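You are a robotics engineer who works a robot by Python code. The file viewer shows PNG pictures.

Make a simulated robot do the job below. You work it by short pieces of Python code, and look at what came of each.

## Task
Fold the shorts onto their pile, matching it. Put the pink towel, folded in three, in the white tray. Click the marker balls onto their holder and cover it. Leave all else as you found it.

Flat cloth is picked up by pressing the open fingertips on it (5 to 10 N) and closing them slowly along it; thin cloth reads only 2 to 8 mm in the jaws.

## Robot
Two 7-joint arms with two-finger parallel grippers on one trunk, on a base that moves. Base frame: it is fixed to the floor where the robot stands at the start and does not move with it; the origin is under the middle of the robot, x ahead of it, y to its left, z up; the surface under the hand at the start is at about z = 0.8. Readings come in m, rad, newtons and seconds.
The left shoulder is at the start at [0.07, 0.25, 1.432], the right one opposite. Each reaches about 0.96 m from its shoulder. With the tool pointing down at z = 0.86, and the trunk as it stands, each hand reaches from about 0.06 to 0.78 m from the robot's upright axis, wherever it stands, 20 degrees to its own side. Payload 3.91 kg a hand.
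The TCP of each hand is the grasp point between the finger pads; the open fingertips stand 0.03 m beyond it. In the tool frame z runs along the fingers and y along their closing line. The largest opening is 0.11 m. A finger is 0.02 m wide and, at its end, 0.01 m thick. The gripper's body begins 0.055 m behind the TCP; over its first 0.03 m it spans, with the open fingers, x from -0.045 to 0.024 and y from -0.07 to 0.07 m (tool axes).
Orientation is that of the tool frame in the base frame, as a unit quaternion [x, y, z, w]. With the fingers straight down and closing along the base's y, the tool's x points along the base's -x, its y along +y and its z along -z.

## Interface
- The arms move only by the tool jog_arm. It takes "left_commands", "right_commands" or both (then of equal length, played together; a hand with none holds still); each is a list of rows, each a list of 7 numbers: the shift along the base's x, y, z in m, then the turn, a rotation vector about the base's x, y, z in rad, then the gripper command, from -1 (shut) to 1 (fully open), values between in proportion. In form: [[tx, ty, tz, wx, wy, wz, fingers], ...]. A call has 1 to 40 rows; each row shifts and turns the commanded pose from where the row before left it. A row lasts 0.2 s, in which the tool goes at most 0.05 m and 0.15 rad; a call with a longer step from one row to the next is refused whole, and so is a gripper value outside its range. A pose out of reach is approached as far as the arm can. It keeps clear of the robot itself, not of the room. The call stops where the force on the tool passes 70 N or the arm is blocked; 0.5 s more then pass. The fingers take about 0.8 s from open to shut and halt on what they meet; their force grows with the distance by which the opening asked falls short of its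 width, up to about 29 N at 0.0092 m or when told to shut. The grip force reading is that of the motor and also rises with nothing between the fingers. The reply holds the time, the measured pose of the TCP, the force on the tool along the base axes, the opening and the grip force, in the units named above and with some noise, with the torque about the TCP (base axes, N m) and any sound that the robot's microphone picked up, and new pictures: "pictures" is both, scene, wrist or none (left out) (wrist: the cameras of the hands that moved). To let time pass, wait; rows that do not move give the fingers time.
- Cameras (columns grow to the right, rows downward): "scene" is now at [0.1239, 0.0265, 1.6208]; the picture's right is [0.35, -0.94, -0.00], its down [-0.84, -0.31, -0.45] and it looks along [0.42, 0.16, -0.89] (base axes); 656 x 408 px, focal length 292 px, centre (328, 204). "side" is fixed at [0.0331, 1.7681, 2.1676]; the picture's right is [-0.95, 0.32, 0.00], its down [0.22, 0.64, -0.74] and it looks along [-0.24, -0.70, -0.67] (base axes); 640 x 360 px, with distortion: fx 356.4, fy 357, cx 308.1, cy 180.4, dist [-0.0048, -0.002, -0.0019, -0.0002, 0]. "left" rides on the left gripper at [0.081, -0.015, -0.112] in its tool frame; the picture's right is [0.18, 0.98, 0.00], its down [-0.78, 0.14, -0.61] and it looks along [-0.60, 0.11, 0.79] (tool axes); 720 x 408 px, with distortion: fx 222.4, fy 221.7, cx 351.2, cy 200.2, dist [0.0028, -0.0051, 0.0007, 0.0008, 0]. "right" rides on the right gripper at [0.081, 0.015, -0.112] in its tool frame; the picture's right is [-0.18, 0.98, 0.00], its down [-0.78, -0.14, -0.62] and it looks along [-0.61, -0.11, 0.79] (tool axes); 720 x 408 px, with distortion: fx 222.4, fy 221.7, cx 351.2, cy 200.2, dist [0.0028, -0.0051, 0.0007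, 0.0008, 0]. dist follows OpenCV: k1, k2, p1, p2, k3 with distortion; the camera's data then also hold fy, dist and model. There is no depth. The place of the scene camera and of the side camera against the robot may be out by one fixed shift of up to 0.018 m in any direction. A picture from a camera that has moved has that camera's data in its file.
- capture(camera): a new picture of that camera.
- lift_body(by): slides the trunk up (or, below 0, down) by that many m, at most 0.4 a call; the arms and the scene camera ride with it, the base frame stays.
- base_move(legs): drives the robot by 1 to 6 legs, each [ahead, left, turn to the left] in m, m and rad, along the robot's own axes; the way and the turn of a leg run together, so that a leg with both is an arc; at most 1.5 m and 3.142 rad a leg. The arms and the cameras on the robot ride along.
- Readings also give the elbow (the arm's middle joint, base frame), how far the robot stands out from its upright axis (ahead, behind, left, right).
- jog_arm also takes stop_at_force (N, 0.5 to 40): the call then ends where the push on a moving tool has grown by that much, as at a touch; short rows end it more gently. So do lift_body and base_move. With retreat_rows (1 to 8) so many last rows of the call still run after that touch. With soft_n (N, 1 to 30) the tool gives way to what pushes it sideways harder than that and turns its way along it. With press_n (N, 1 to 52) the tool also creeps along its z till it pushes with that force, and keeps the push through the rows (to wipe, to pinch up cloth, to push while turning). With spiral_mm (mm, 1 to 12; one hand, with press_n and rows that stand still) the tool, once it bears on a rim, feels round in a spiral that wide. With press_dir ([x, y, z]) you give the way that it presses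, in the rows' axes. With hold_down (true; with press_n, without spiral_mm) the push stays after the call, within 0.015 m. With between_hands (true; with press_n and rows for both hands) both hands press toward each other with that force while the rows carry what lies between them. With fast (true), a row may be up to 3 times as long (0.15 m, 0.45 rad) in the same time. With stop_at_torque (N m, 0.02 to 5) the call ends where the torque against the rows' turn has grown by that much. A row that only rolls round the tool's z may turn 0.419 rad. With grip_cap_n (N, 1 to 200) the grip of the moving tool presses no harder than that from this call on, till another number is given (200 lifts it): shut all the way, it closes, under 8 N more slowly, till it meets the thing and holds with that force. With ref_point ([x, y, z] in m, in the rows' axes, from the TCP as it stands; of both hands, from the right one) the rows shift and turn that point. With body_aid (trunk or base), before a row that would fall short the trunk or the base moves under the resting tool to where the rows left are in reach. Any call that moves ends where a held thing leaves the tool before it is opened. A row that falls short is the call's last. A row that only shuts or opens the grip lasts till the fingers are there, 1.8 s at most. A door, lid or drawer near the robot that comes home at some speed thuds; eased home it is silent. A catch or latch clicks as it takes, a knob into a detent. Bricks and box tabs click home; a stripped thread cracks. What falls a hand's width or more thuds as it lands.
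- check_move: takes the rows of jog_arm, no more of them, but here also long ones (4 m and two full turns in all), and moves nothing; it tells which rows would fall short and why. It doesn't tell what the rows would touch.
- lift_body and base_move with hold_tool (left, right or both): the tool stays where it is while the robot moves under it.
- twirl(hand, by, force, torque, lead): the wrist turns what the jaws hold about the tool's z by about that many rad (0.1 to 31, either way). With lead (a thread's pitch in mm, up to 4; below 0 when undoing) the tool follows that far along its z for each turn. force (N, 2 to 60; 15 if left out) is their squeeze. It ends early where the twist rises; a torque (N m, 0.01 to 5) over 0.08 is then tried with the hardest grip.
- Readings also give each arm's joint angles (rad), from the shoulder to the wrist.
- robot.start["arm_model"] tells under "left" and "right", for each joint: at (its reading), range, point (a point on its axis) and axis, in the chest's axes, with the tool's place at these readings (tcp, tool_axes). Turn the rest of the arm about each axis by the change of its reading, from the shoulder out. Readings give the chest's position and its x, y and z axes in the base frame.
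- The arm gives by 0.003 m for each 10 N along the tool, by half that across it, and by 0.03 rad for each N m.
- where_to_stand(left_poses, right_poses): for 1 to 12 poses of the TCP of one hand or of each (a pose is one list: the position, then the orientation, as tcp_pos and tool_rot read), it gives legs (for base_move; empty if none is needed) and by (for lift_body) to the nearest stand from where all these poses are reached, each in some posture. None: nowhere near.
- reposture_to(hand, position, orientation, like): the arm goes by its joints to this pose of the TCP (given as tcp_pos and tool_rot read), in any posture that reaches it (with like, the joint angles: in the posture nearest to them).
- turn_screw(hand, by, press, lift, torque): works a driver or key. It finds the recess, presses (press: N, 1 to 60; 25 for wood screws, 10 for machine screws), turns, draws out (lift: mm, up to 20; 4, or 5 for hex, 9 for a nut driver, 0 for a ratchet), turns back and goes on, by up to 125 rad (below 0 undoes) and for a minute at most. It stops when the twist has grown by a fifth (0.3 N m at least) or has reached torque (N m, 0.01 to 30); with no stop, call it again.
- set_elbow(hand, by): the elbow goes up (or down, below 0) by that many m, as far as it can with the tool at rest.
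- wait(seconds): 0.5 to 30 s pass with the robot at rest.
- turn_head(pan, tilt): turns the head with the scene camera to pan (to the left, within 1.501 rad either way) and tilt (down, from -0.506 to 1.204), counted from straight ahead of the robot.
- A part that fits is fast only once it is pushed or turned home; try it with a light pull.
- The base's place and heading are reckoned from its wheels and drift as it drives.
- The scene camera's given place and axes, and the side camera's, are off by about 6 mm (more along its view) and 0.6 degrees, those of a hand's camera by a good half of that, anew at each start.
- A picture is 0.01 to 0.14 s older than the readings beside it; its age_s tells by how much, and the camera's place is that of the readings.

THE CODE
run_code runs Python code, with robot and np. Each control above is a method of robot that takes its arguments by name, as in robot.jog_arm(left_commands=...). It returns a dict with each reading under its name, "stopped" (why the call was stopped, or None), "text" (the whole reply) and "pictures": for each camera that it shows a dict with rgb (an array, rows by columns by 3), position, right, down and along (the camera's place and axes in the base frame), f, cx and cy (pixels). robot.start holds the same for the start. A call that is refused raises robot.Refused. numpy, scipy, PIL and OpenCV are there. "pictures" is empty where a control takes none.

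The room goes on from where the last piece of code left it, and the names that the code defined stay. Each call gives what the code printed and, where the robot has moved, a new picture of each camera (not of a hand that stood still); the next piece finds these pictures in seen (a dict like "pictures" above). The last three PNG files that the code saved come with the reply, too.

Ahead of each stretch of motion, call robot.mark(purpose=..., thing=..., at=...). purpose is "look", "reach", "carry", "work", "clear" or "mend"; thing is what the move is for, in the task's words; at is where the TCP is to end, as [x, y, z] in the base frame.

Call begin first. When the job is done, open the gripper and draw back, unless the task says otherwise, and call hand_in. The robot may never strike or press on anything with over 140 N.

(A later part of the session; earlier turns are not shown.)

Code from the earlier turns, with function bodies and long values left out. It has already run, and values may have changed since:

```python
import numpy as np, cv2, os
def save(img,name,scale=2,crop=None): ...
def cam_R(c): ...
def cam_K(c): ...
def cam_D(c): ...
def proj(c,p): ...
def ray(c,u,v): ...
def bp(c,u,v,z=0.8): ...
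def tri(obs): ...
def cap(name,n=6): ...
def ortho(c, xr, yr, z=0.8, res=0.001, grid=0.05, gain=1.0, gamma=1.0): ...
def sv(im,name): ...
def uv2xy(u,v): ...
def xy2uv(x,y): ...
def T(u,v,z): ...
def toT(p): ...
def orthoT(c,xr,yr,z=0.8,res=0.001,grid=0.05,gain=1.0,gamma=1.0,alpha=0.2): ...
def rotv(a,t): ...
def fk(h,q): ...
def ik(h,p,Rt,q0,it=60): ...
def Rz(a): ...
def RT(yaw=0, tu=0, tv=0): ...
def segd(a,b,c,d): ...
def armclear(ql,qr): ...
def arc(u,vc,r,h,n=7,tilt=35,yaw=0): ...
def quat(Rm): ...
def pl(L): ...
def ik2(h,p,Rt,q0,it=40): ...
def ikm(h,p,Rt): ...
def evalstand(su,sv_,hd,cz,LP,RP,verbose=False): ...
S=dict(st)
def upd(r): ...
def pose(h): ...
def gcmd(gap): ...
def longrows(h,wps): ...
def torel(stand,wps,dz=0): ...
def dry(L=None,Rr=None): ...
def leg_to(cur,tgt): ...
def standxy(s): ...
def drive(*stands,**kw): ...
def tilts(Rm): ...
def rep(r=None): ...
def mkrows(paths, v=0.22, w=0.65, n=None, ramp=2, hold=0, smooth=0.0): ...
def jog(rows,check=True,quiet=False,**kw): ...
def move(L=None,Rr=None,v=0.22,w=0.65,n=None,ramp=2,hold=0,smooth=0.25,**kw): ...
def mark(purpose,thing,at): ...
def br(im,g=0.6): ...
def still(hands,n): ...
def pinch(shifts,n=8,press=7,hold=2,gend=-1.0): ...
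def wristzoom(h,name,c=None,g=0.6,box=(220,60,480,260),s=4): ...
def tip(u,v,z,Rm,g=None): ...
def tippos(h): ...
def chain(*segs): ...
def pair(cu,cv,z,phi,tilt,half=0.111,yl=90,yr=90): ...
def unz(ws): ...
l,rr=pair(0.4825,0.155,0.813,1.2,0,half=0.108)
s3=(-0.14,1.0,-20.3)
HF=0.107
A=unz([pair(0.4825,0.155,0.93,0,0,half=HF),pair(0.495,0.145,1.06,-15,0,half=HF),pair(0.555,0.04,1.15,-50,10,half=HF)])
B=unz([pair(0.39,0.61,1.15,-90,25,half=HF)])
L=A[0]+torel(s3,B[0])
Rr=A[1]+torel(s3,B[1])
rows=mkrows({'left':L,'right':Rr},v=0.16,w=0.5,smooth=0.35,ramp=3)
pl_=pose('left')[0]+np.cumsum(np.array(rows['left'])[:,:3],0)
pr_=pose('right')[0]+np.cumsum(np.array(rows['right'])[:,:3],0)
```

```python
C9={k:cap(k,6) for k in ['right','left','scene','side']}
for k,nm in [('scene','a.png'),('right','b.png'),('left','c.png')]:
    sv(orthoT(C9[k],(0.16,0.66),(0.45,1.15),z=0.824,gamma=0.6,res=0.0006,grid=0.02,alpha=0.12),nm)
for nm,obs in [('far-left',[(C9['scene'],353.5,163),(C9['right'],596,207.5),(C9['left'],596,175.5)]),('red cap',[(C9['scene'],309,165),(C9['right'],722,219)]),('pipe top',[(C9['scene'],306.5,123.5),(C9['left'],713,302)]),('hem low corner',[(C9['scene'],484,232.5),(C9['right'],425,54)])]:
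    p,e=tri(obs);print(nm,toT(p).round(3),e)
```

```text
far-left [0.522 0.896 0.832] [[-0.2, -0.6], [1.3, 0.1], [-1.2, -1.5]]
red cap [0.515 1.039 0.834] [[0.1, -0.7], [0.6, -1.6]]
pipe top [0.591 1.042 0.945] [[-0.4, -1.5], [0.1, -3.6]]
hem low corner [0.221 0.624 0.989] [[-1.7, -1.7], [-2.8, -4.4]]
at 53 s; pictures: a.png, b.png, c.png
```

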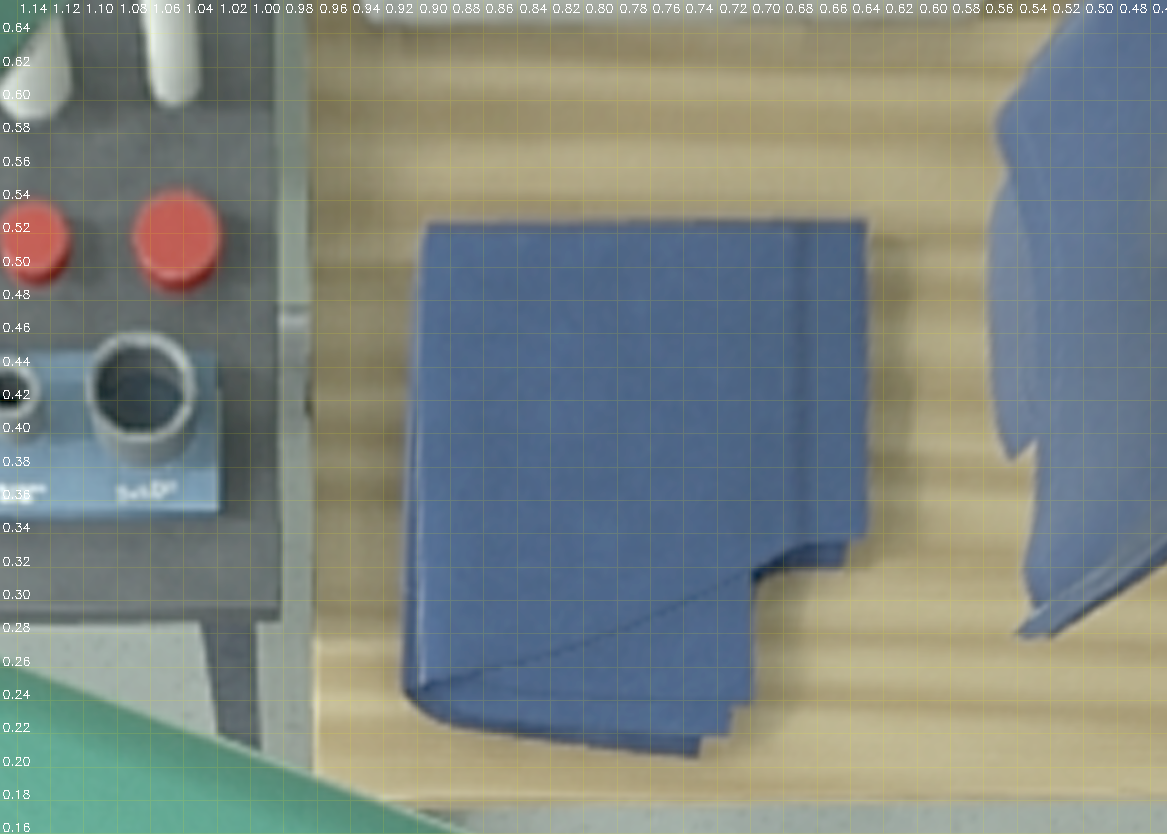

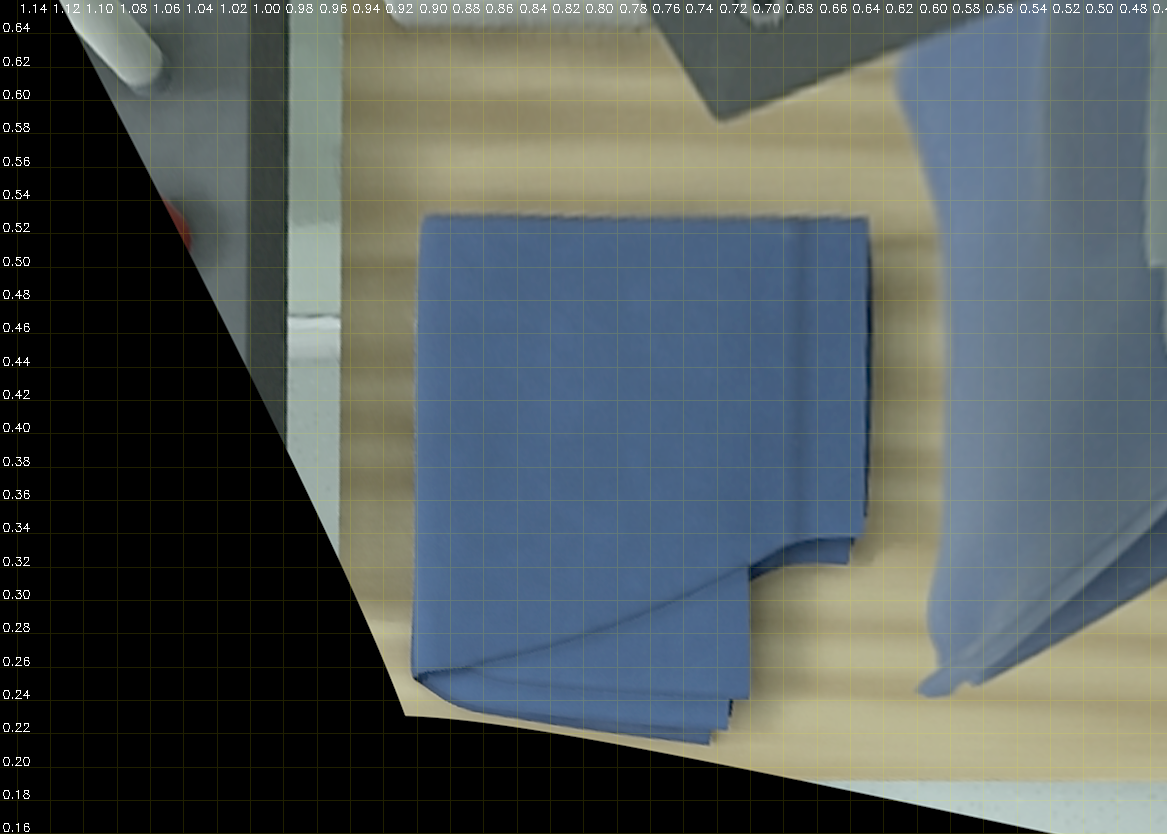

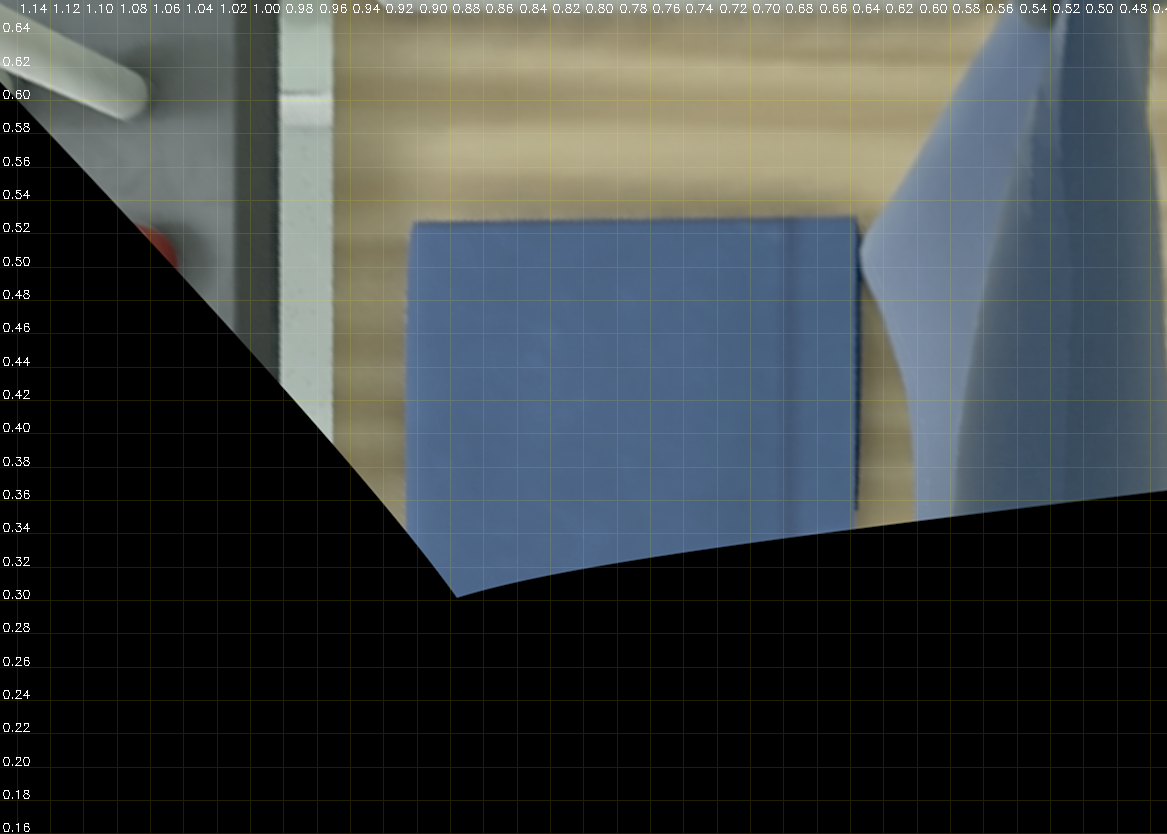

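```python
A=unz([pair(0.389,0.606,1.055,-90,25,half=HF),pair(0.389,0.655,1.003,-90,28,half=HF),pair(0.389,0.775,0.93,-90,36,half=HF),pair(0.389,0.868,0.853,-90,44,half=HF)])
mark('carry','shorts',A[0][-1][0])
r=move(L=A[0],Rr=A[1],v=0.12,smooth=0.3,ramp=3)
C10={k:cap(k,4) for k in ['right','left','scene','side']}
for k,nm in [('scene','a.png'),('right','b.png'),('left','c.png')]:
    sv(orthoT(C10[k],(0.16,0.66),(0.45,1.15),z=0.835,gamma=0.6,res=0.0006,grid=0.02,alpha=0.12),nm)
```

```text
t 58.4 stopped None base [-0.15   1.002] -20.8 chest z 1.4304
   left [0.4952 0.8894 0.8758] [  0.3 -43.9   0. ] gap 0.007 gf 25.6 F [0.6 0.1 0. ]
   right [0.2819 0.8895 0.8751] [ -0.4 -43.8   0.1] gap 0.0073 gf 24.5 F [ 0.  -0.3 -0.3]
   extra: ["left joints allow a turn about the tool's z of: [3.491, -2.443]", "right joints allow a turn about the tool's z of: [2.094, -4.363]"]
at 58 s; pictures: scene, right, left, side, a.png, b.png, c.png
```

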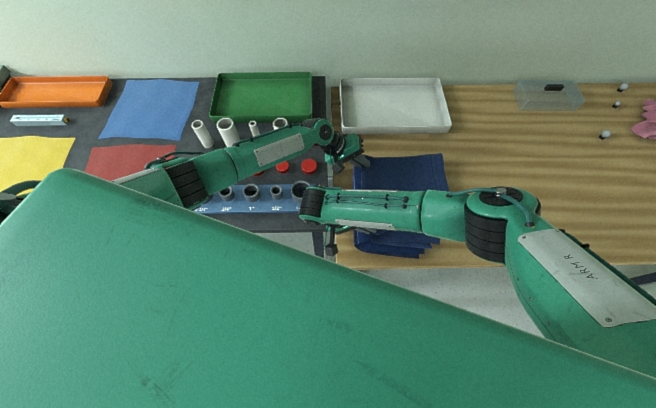

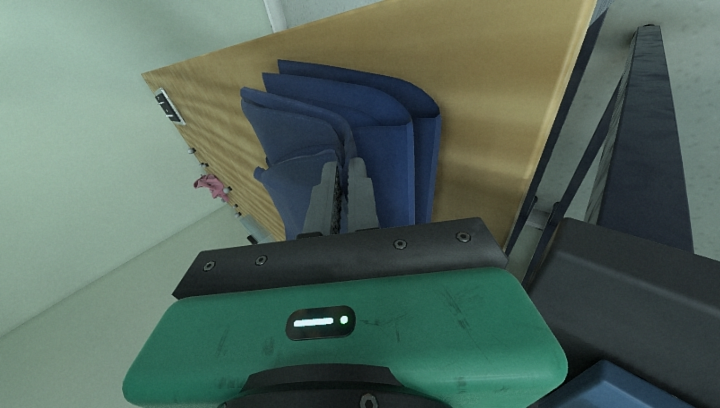

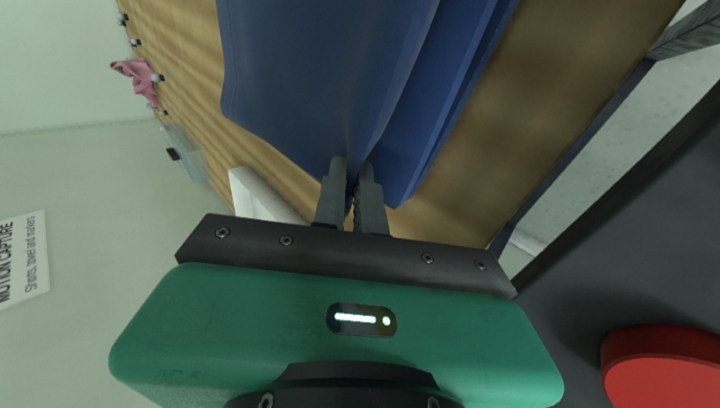

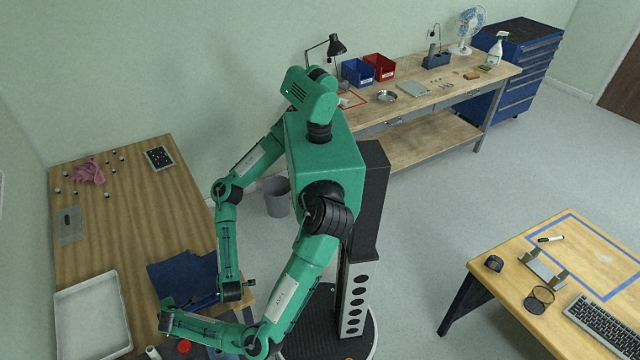

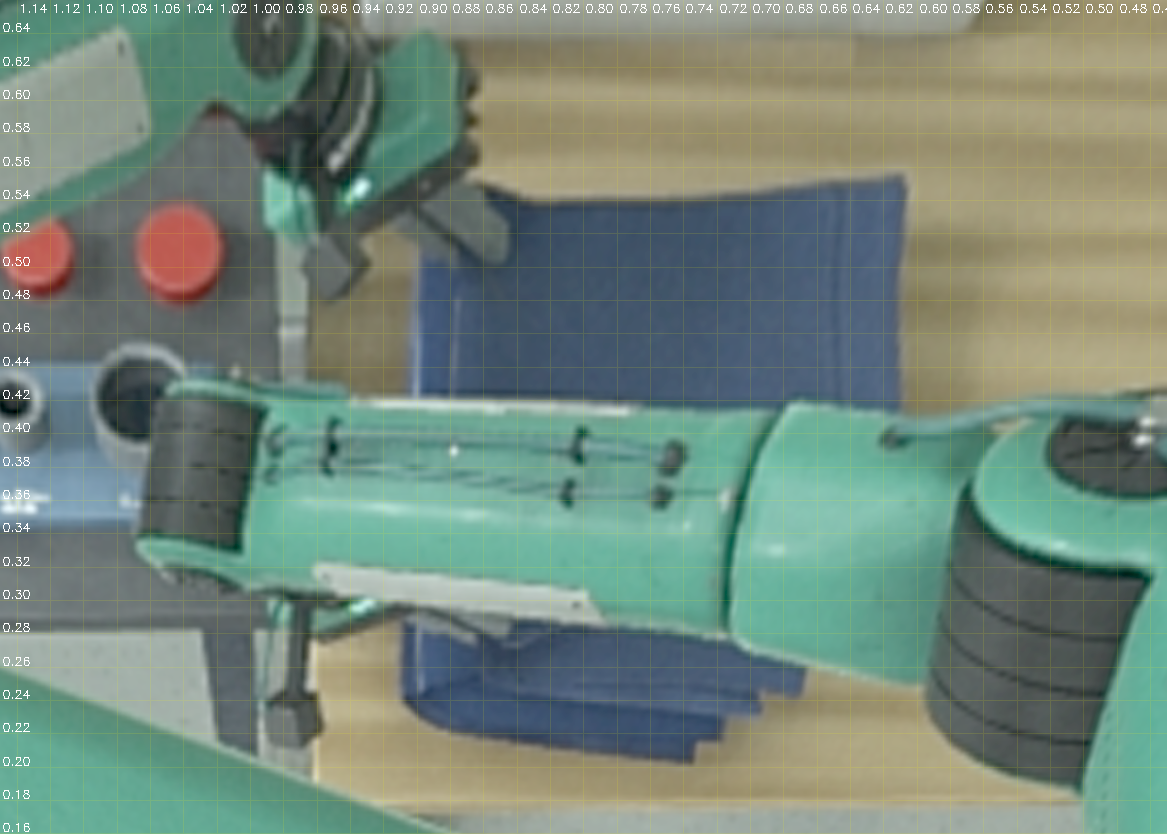

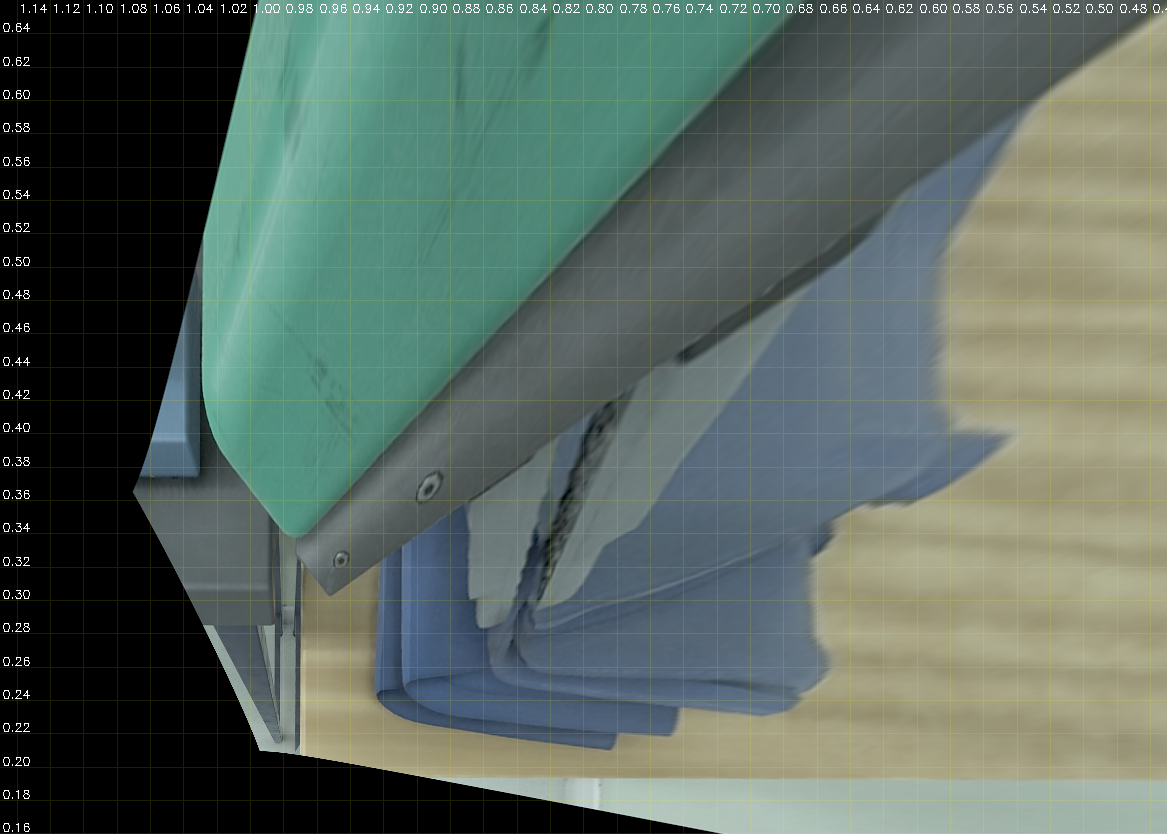

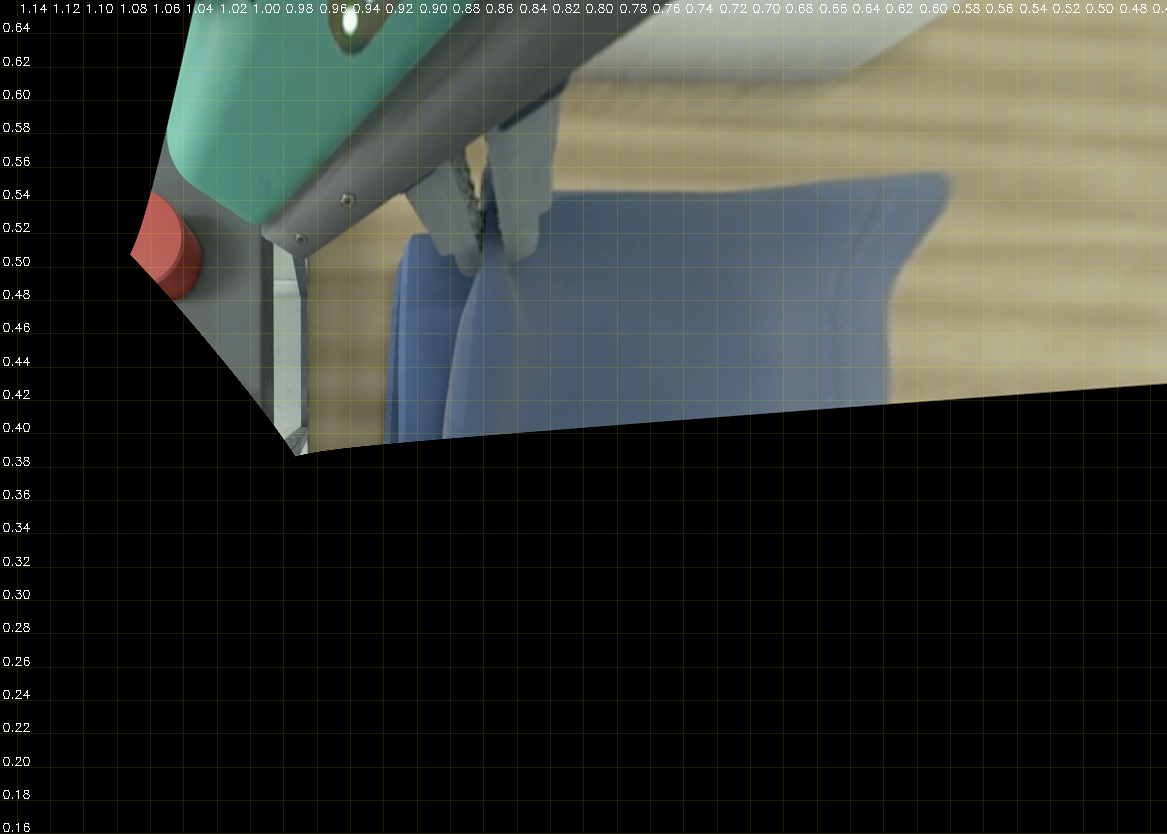

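```python
save(br(C10['scene']['rgb']),'a.png',8,(330,140,470,270))
save(br(C10['right']['rgb']),'b.png',5,(220,40,460,260))
for nm,obs in [('waist far',[(C10['scene'],441.7,153.3),(C10['left'],222,113)]),('hem corner',[(C10['scene'],439.5,243.5),(C10['right'],243,90)]),('pile hem1',[(C10['scene'],423.8,255),(C10['right'],263,73)]),('pile hem2',[(C10['scene'],418.5,258.3),(C10['right'],279,60)])]:
    p,e=tri(obs);print(nm,toT(p).round(3),e)
```

```text
waist far [0.545 0.611 0.845] [[0.0, 0.3], [-0.3, 0.5]]
hem corner [0.241 0.667 0.829] [[0.1, 1.5], [0.5, 3.8]]
pile hem1 [0.22  0.711 0.815] [[0.0, -1.0], [-0.2, -3.0]]
pile hem2 [0.213 0.722 0.797] [[0.0, -0.4], [0.0, -1.1]]
at 58 s; pictures: a.png, b.png
```

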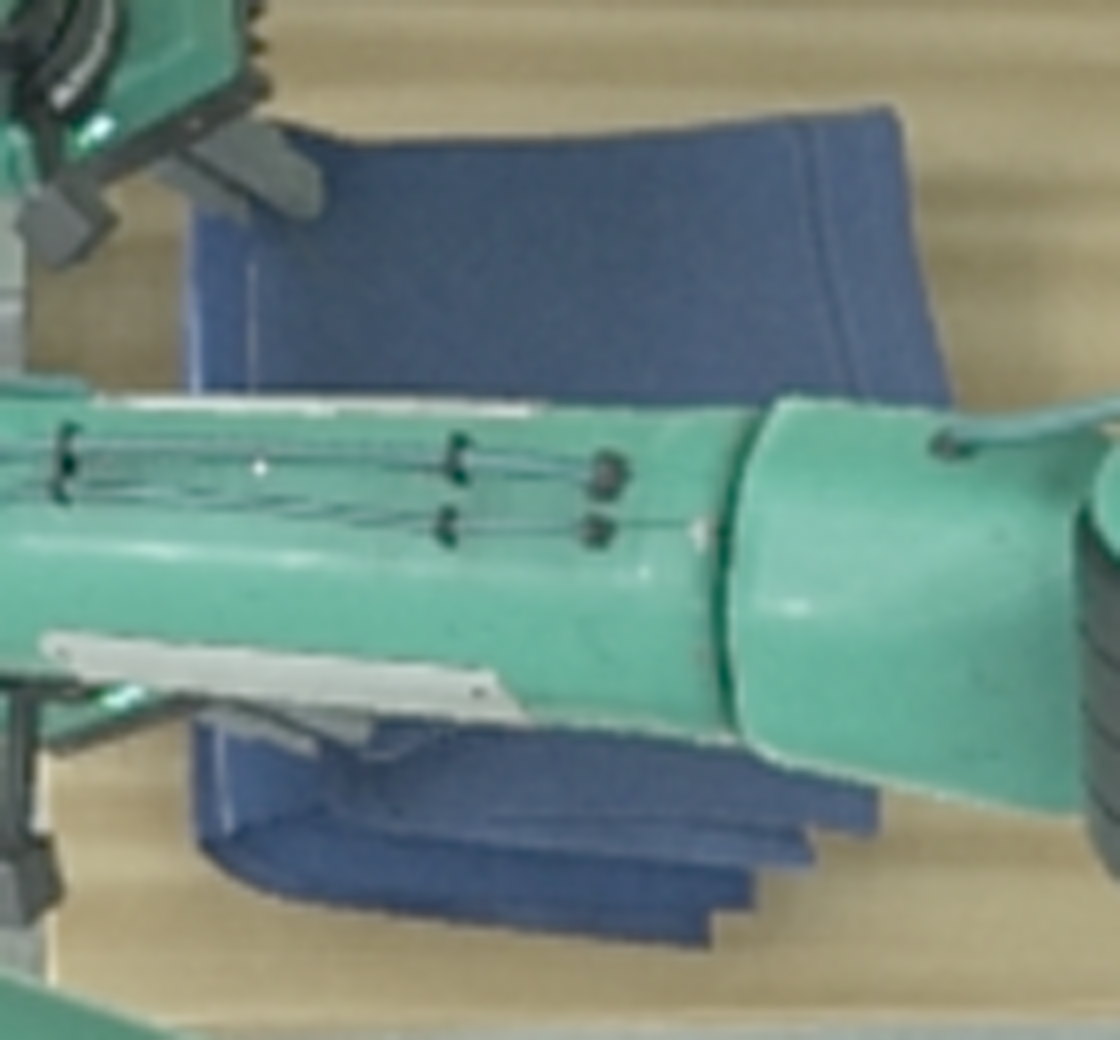

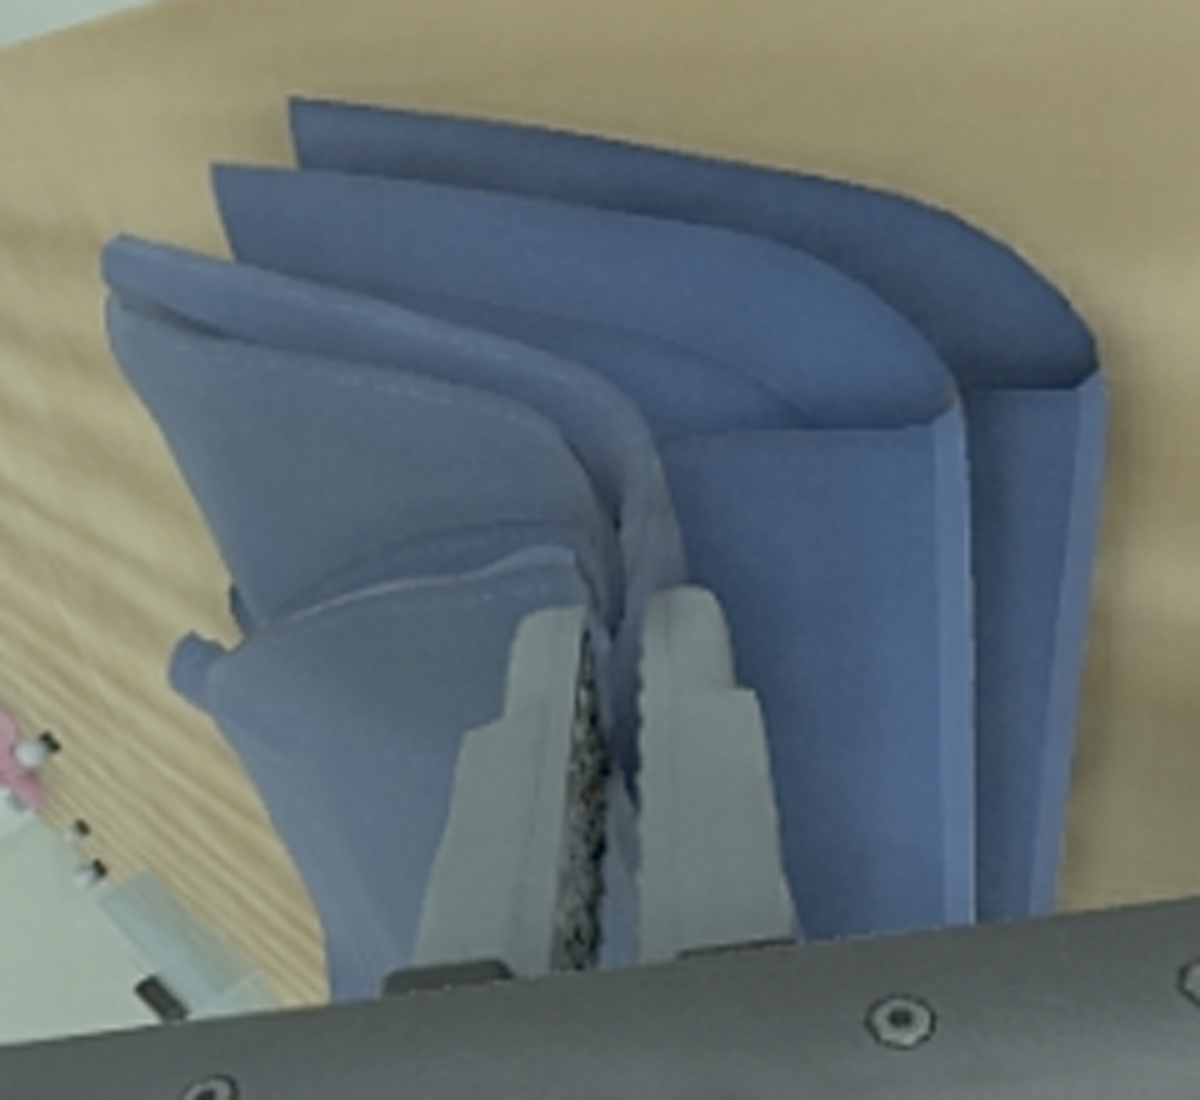

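```python
def wg(w,g): return (w[0],w[1],g)
A=pair(0.382,0.885,0.849,-92.5,48,half=HF)
mark('carry','shorts',A[0][0])
r=move(L=[A[0]],Rr=[A[1]],n=4,ramp=1,quiet=True)
B=pair(0.382,0.886,0.853,-92.5,48,half=HF);Cc=pair(0.382,0.925,0.866,-92.5,45,half=HF);D=pair(0.382,0.94,0.96,-92.5,25,half=HF)
rows=chain(({'left':[wg(B[0],gcmd(0.024))],'right':[wg(B[1],gcmd(0.024))]},dict(n=3,ramp=0,hold=1)),({'left':[Cc[0],wg(D[0],gcmd(0.05))],'right':[Cc[1],wg(D[1],gcmd(0.05))]},dict(v=0.09,smooth=0.12)))
mark('clear','shorts',D[0][0])
r=jog(rows)
C11={k:cap(k,4) for k in ['right','left','scene','side']}
save(br(C11['side']['rgb']),'a.png',8,(130,230,260,340))
sv(orthoT(C11['right'],(0.16,0.66),(0.45,1.15),z=0.835,gamma=0.6,res=0.0006,grid=0.02,alpha=0.12),'b.png')
```

```text
CHECK: right hand would fall short: row 7 (row 7: the arm would meet the robot's body; short by 0.006 m and 0.0 rad; another posture of the arm reaches the last pose; with body_aid the robot looks for a place from which the rows are in reach)
Traceback (most recent call last):
  File "code32", line 9, in <module>
    r=jog(rows)
  File "code13", line 36, in jog
    print('CHECK:',t);raise RuntimeError('not in reach')
                      ^^^^^^^^^^^^^^^^^^^^^^^^^^^^^^^^^^
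RuntimeError: not in reach
at 60 s; pictures: scene, right, left, side
```

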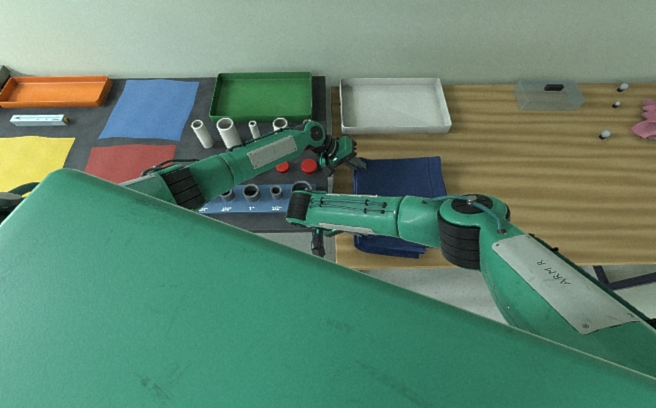

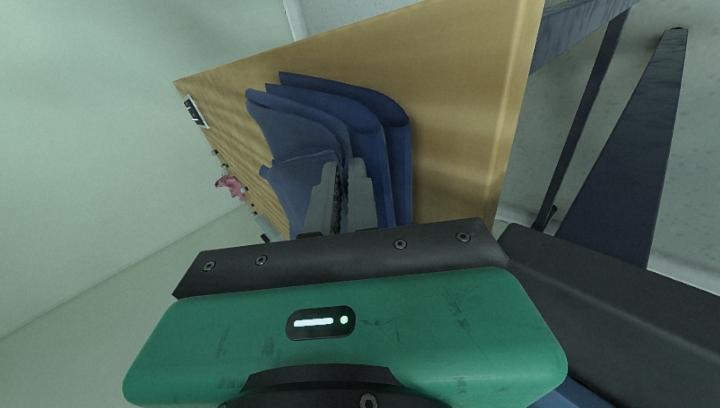

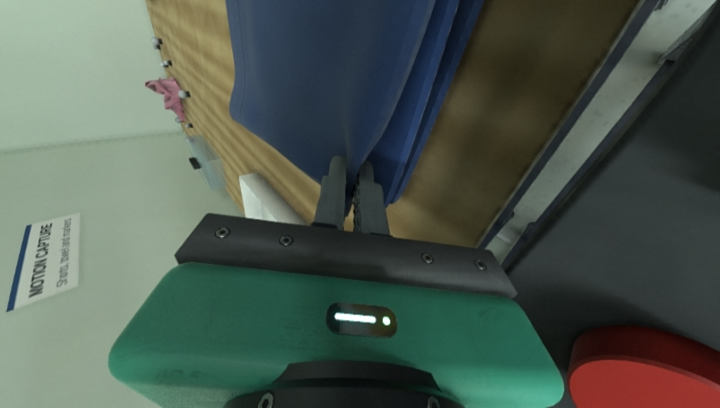

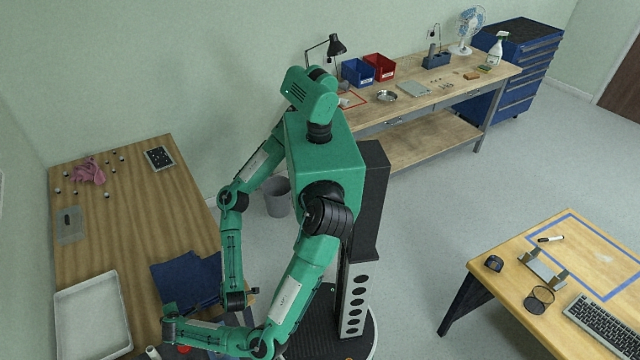

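```python
Cc=pair(0.382,0.924,0.866,-92.5,36,half=HF)
Dl=tip(0.48,0.96,0.98,RT(-5,-12));Dr=tip(0.28,0.90,0.98,RT(-5,-12))
rows=chain(({'left':[wg(B[0],gcmd(0.024))],'right':[wg(B[1],gcmd(0.024))]},dict(n=3,ramp=0,hold=1)),({'left':[Cc[0],wg(Dl,gcmd(0.05))],'right':[Cc[1],wg(Dr,gcmd(0.05))]},dict(v=0.10,w=0.5,smooth=0.12)))
mark('clear','shorts',Dl[0])
r=jog(rows)
C11={k:cap(k,4) for k in ['right','left','scene','side']}
save(br(C11['side']['rgb']),'a.png',8,(130,230,260,340))
sv(orthoT(C11['right'],(0.16,0.66),(0.45,1.15),z=0.835,gamma=0.6,res=0.0006,grid=0.02,alpha=0.12),'b.png')
sv(orthoT(C11['left'],(0.16,0.66),(0.45,1.15),z=0.835,gamma=0.6,res=0.0006,grid=0.02,alpha=0.12),'c.png')
```

```text
t 63.5 stopped None base [-0.15   1.002] -20.8 chest z 1.4314
   left [0.48   0.9658 1.0094] [ -4.9 -12.2   0. ] gap 0.0502 gf 0.1 F [ 0.2 -0.2  0. ]
   right [0.2799 0.9071 1.0095] [ -5.1 -12.3  -0.2] gap 0.0502 gf 0.0 F [-0.  -0.1  0.2]
   extra: ["left joints allow a turn about the tool's z of: [4.189, -2.793]", "right joints allow a turn about the tool's z of: [1.92, -4.538]"]
at 64 s; pictures: scene, right, left, side, a.png, b.png, c.png
```

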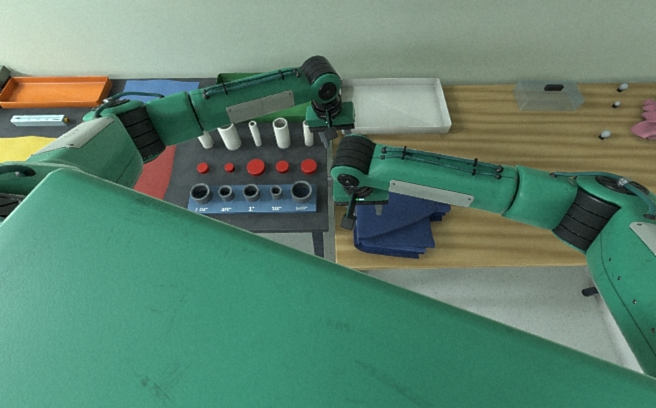

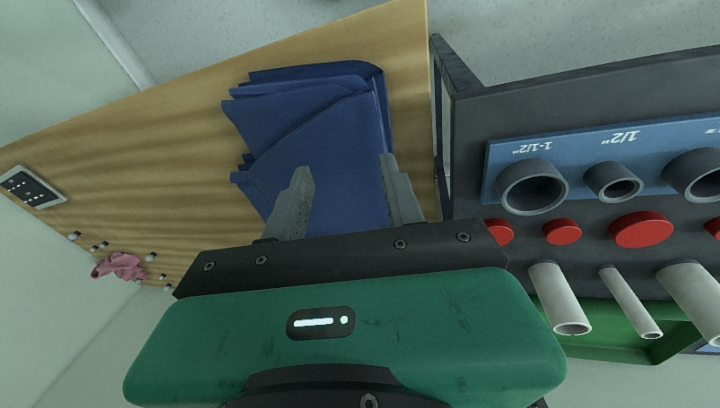

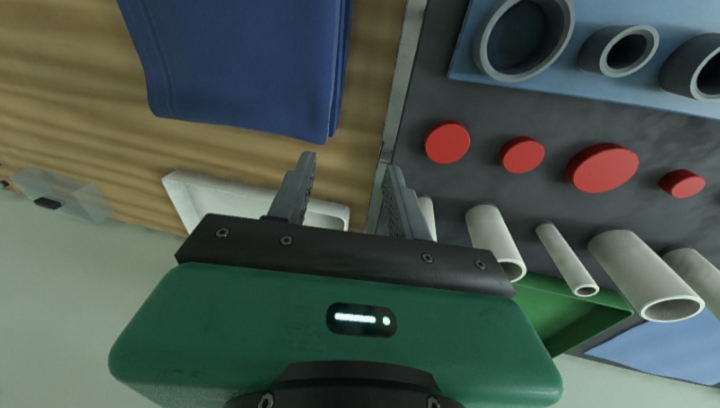

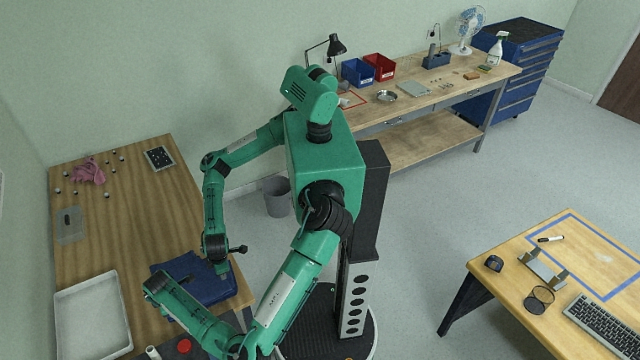

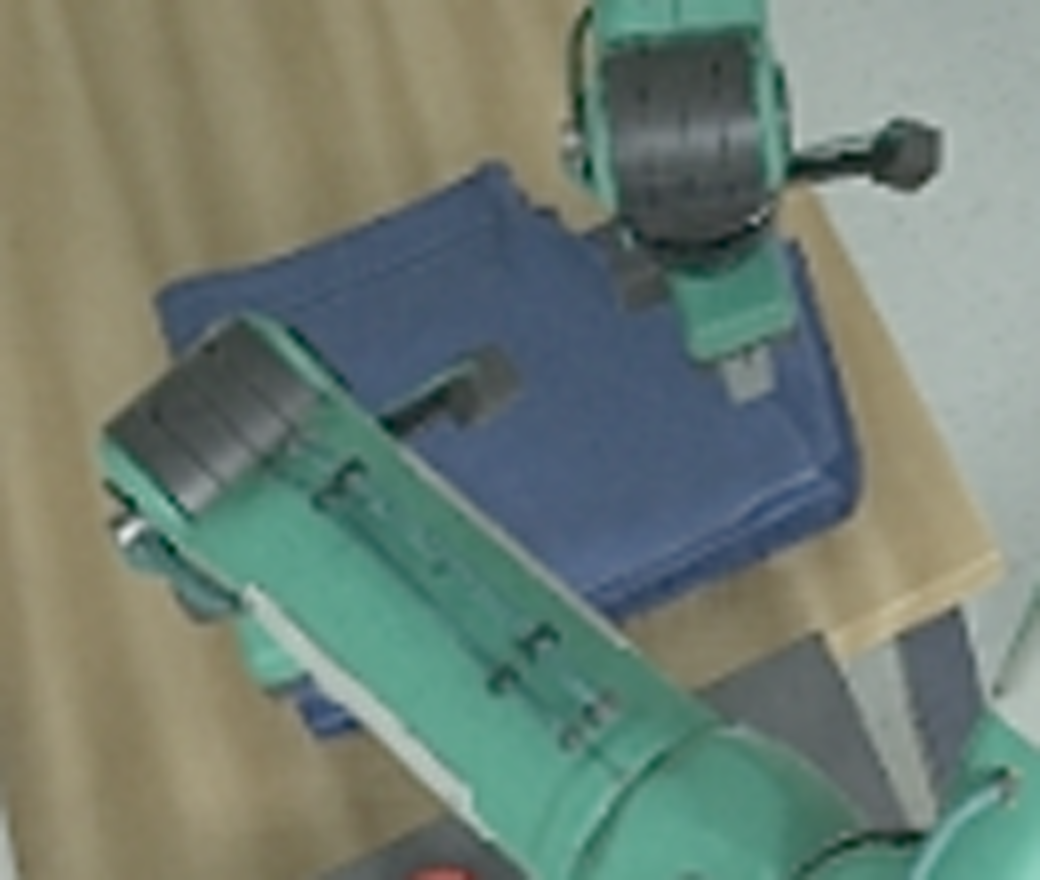

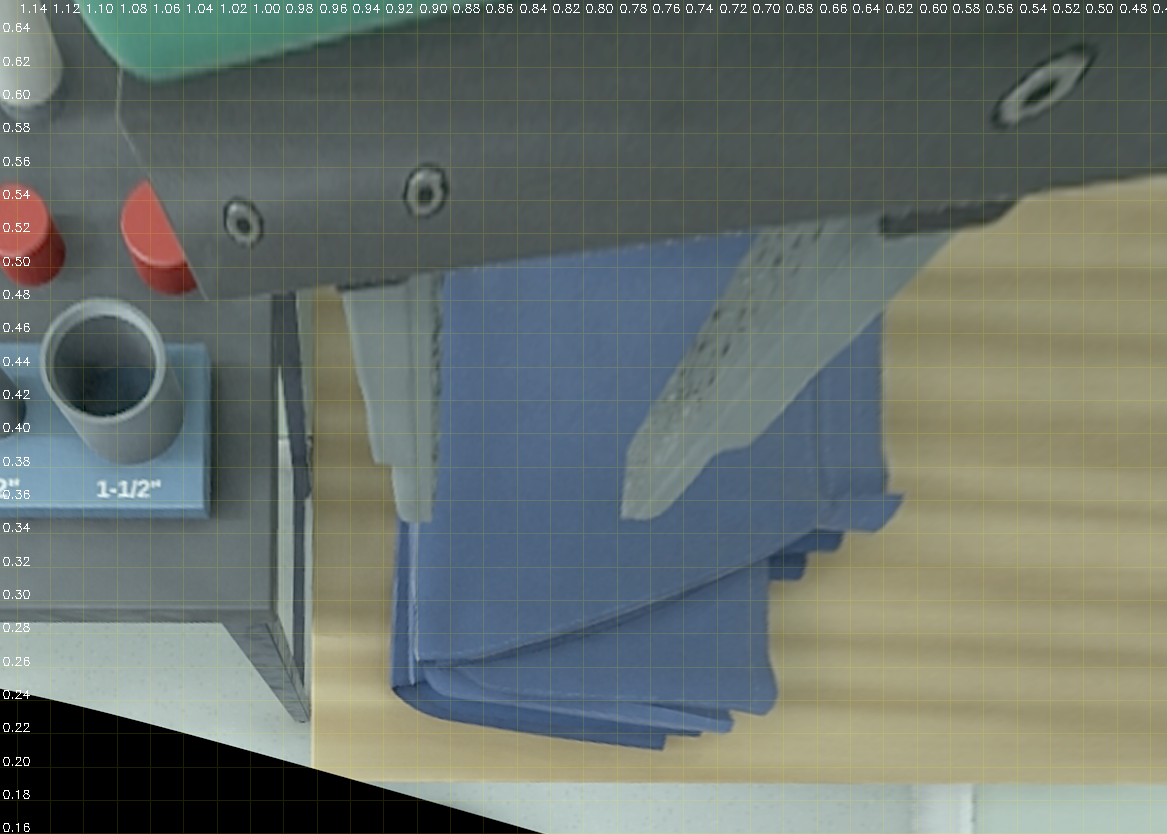

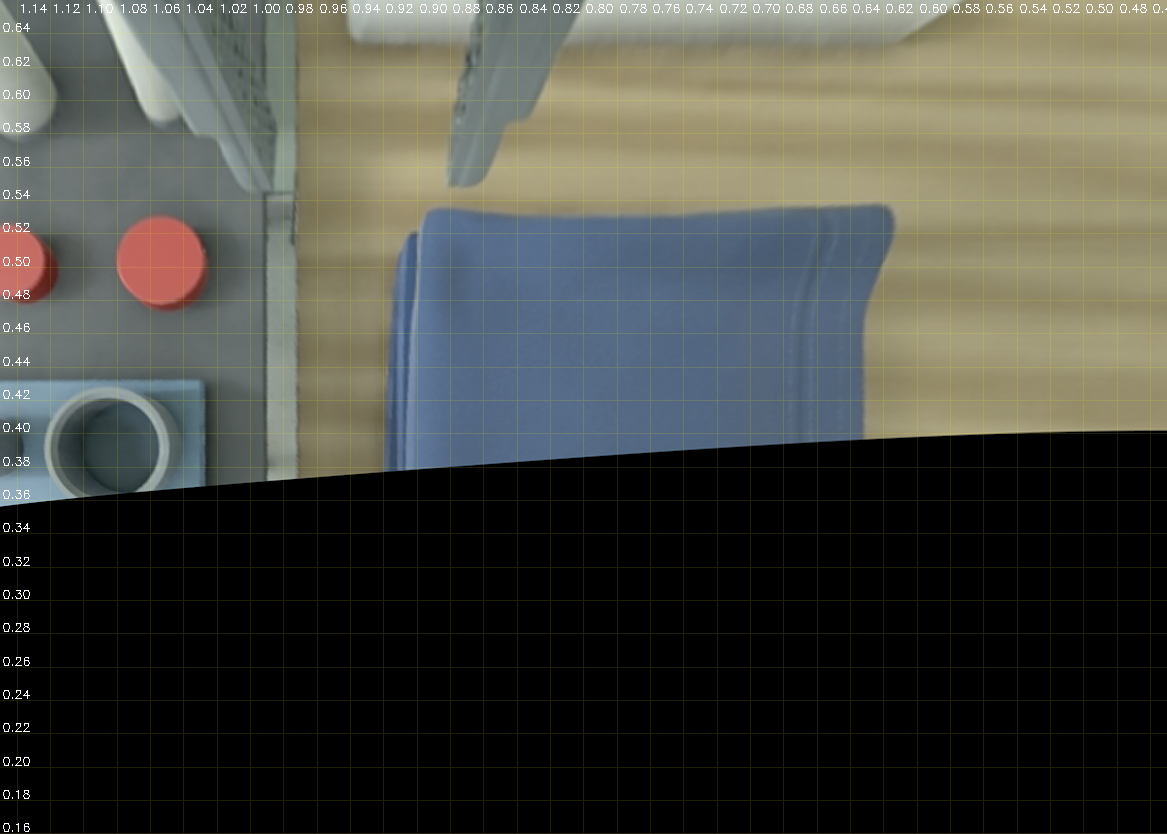

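```python
mark('reach','pink towel',T(0.65,-0.12,0.95))
r=drive((-0.145,0.74,-20.8),(0.08,0.25,0))
C12={k:cap(k,8) for k in ['right','left','scene','side']}
save(br(C12['side']['rgb']),'a.png',8,(130,230,260,340))
uv=proj(C12['scene'],T(0.72,-0.25,0.82))[0].astype(int);print(uv)
save(br(C12['scene']['rgb'],0.8),'b.png',9,(uv[0]-65,uv[1]-50,min(656,uv[0]+65),uv[1]+50))
```

```text
t 68.6 stopped None base [0.078 0.222] -0.6 chest z 1.4314
   left [0.6836 0.4108 1.0093] [ 15.7 -11.4  -4.3] gap 0.0502 gf 0.1 F [0. 0. 0.]
   right [0.517  0.2848 1.009 ] [ 15.5 -11.4  -4.4] gap 0.0502 gf 0.1 F [-0.4 -0.2  0. ]
[549 231]
at 69 s; pictures: scene, right, left, side, a.png, b.png
```

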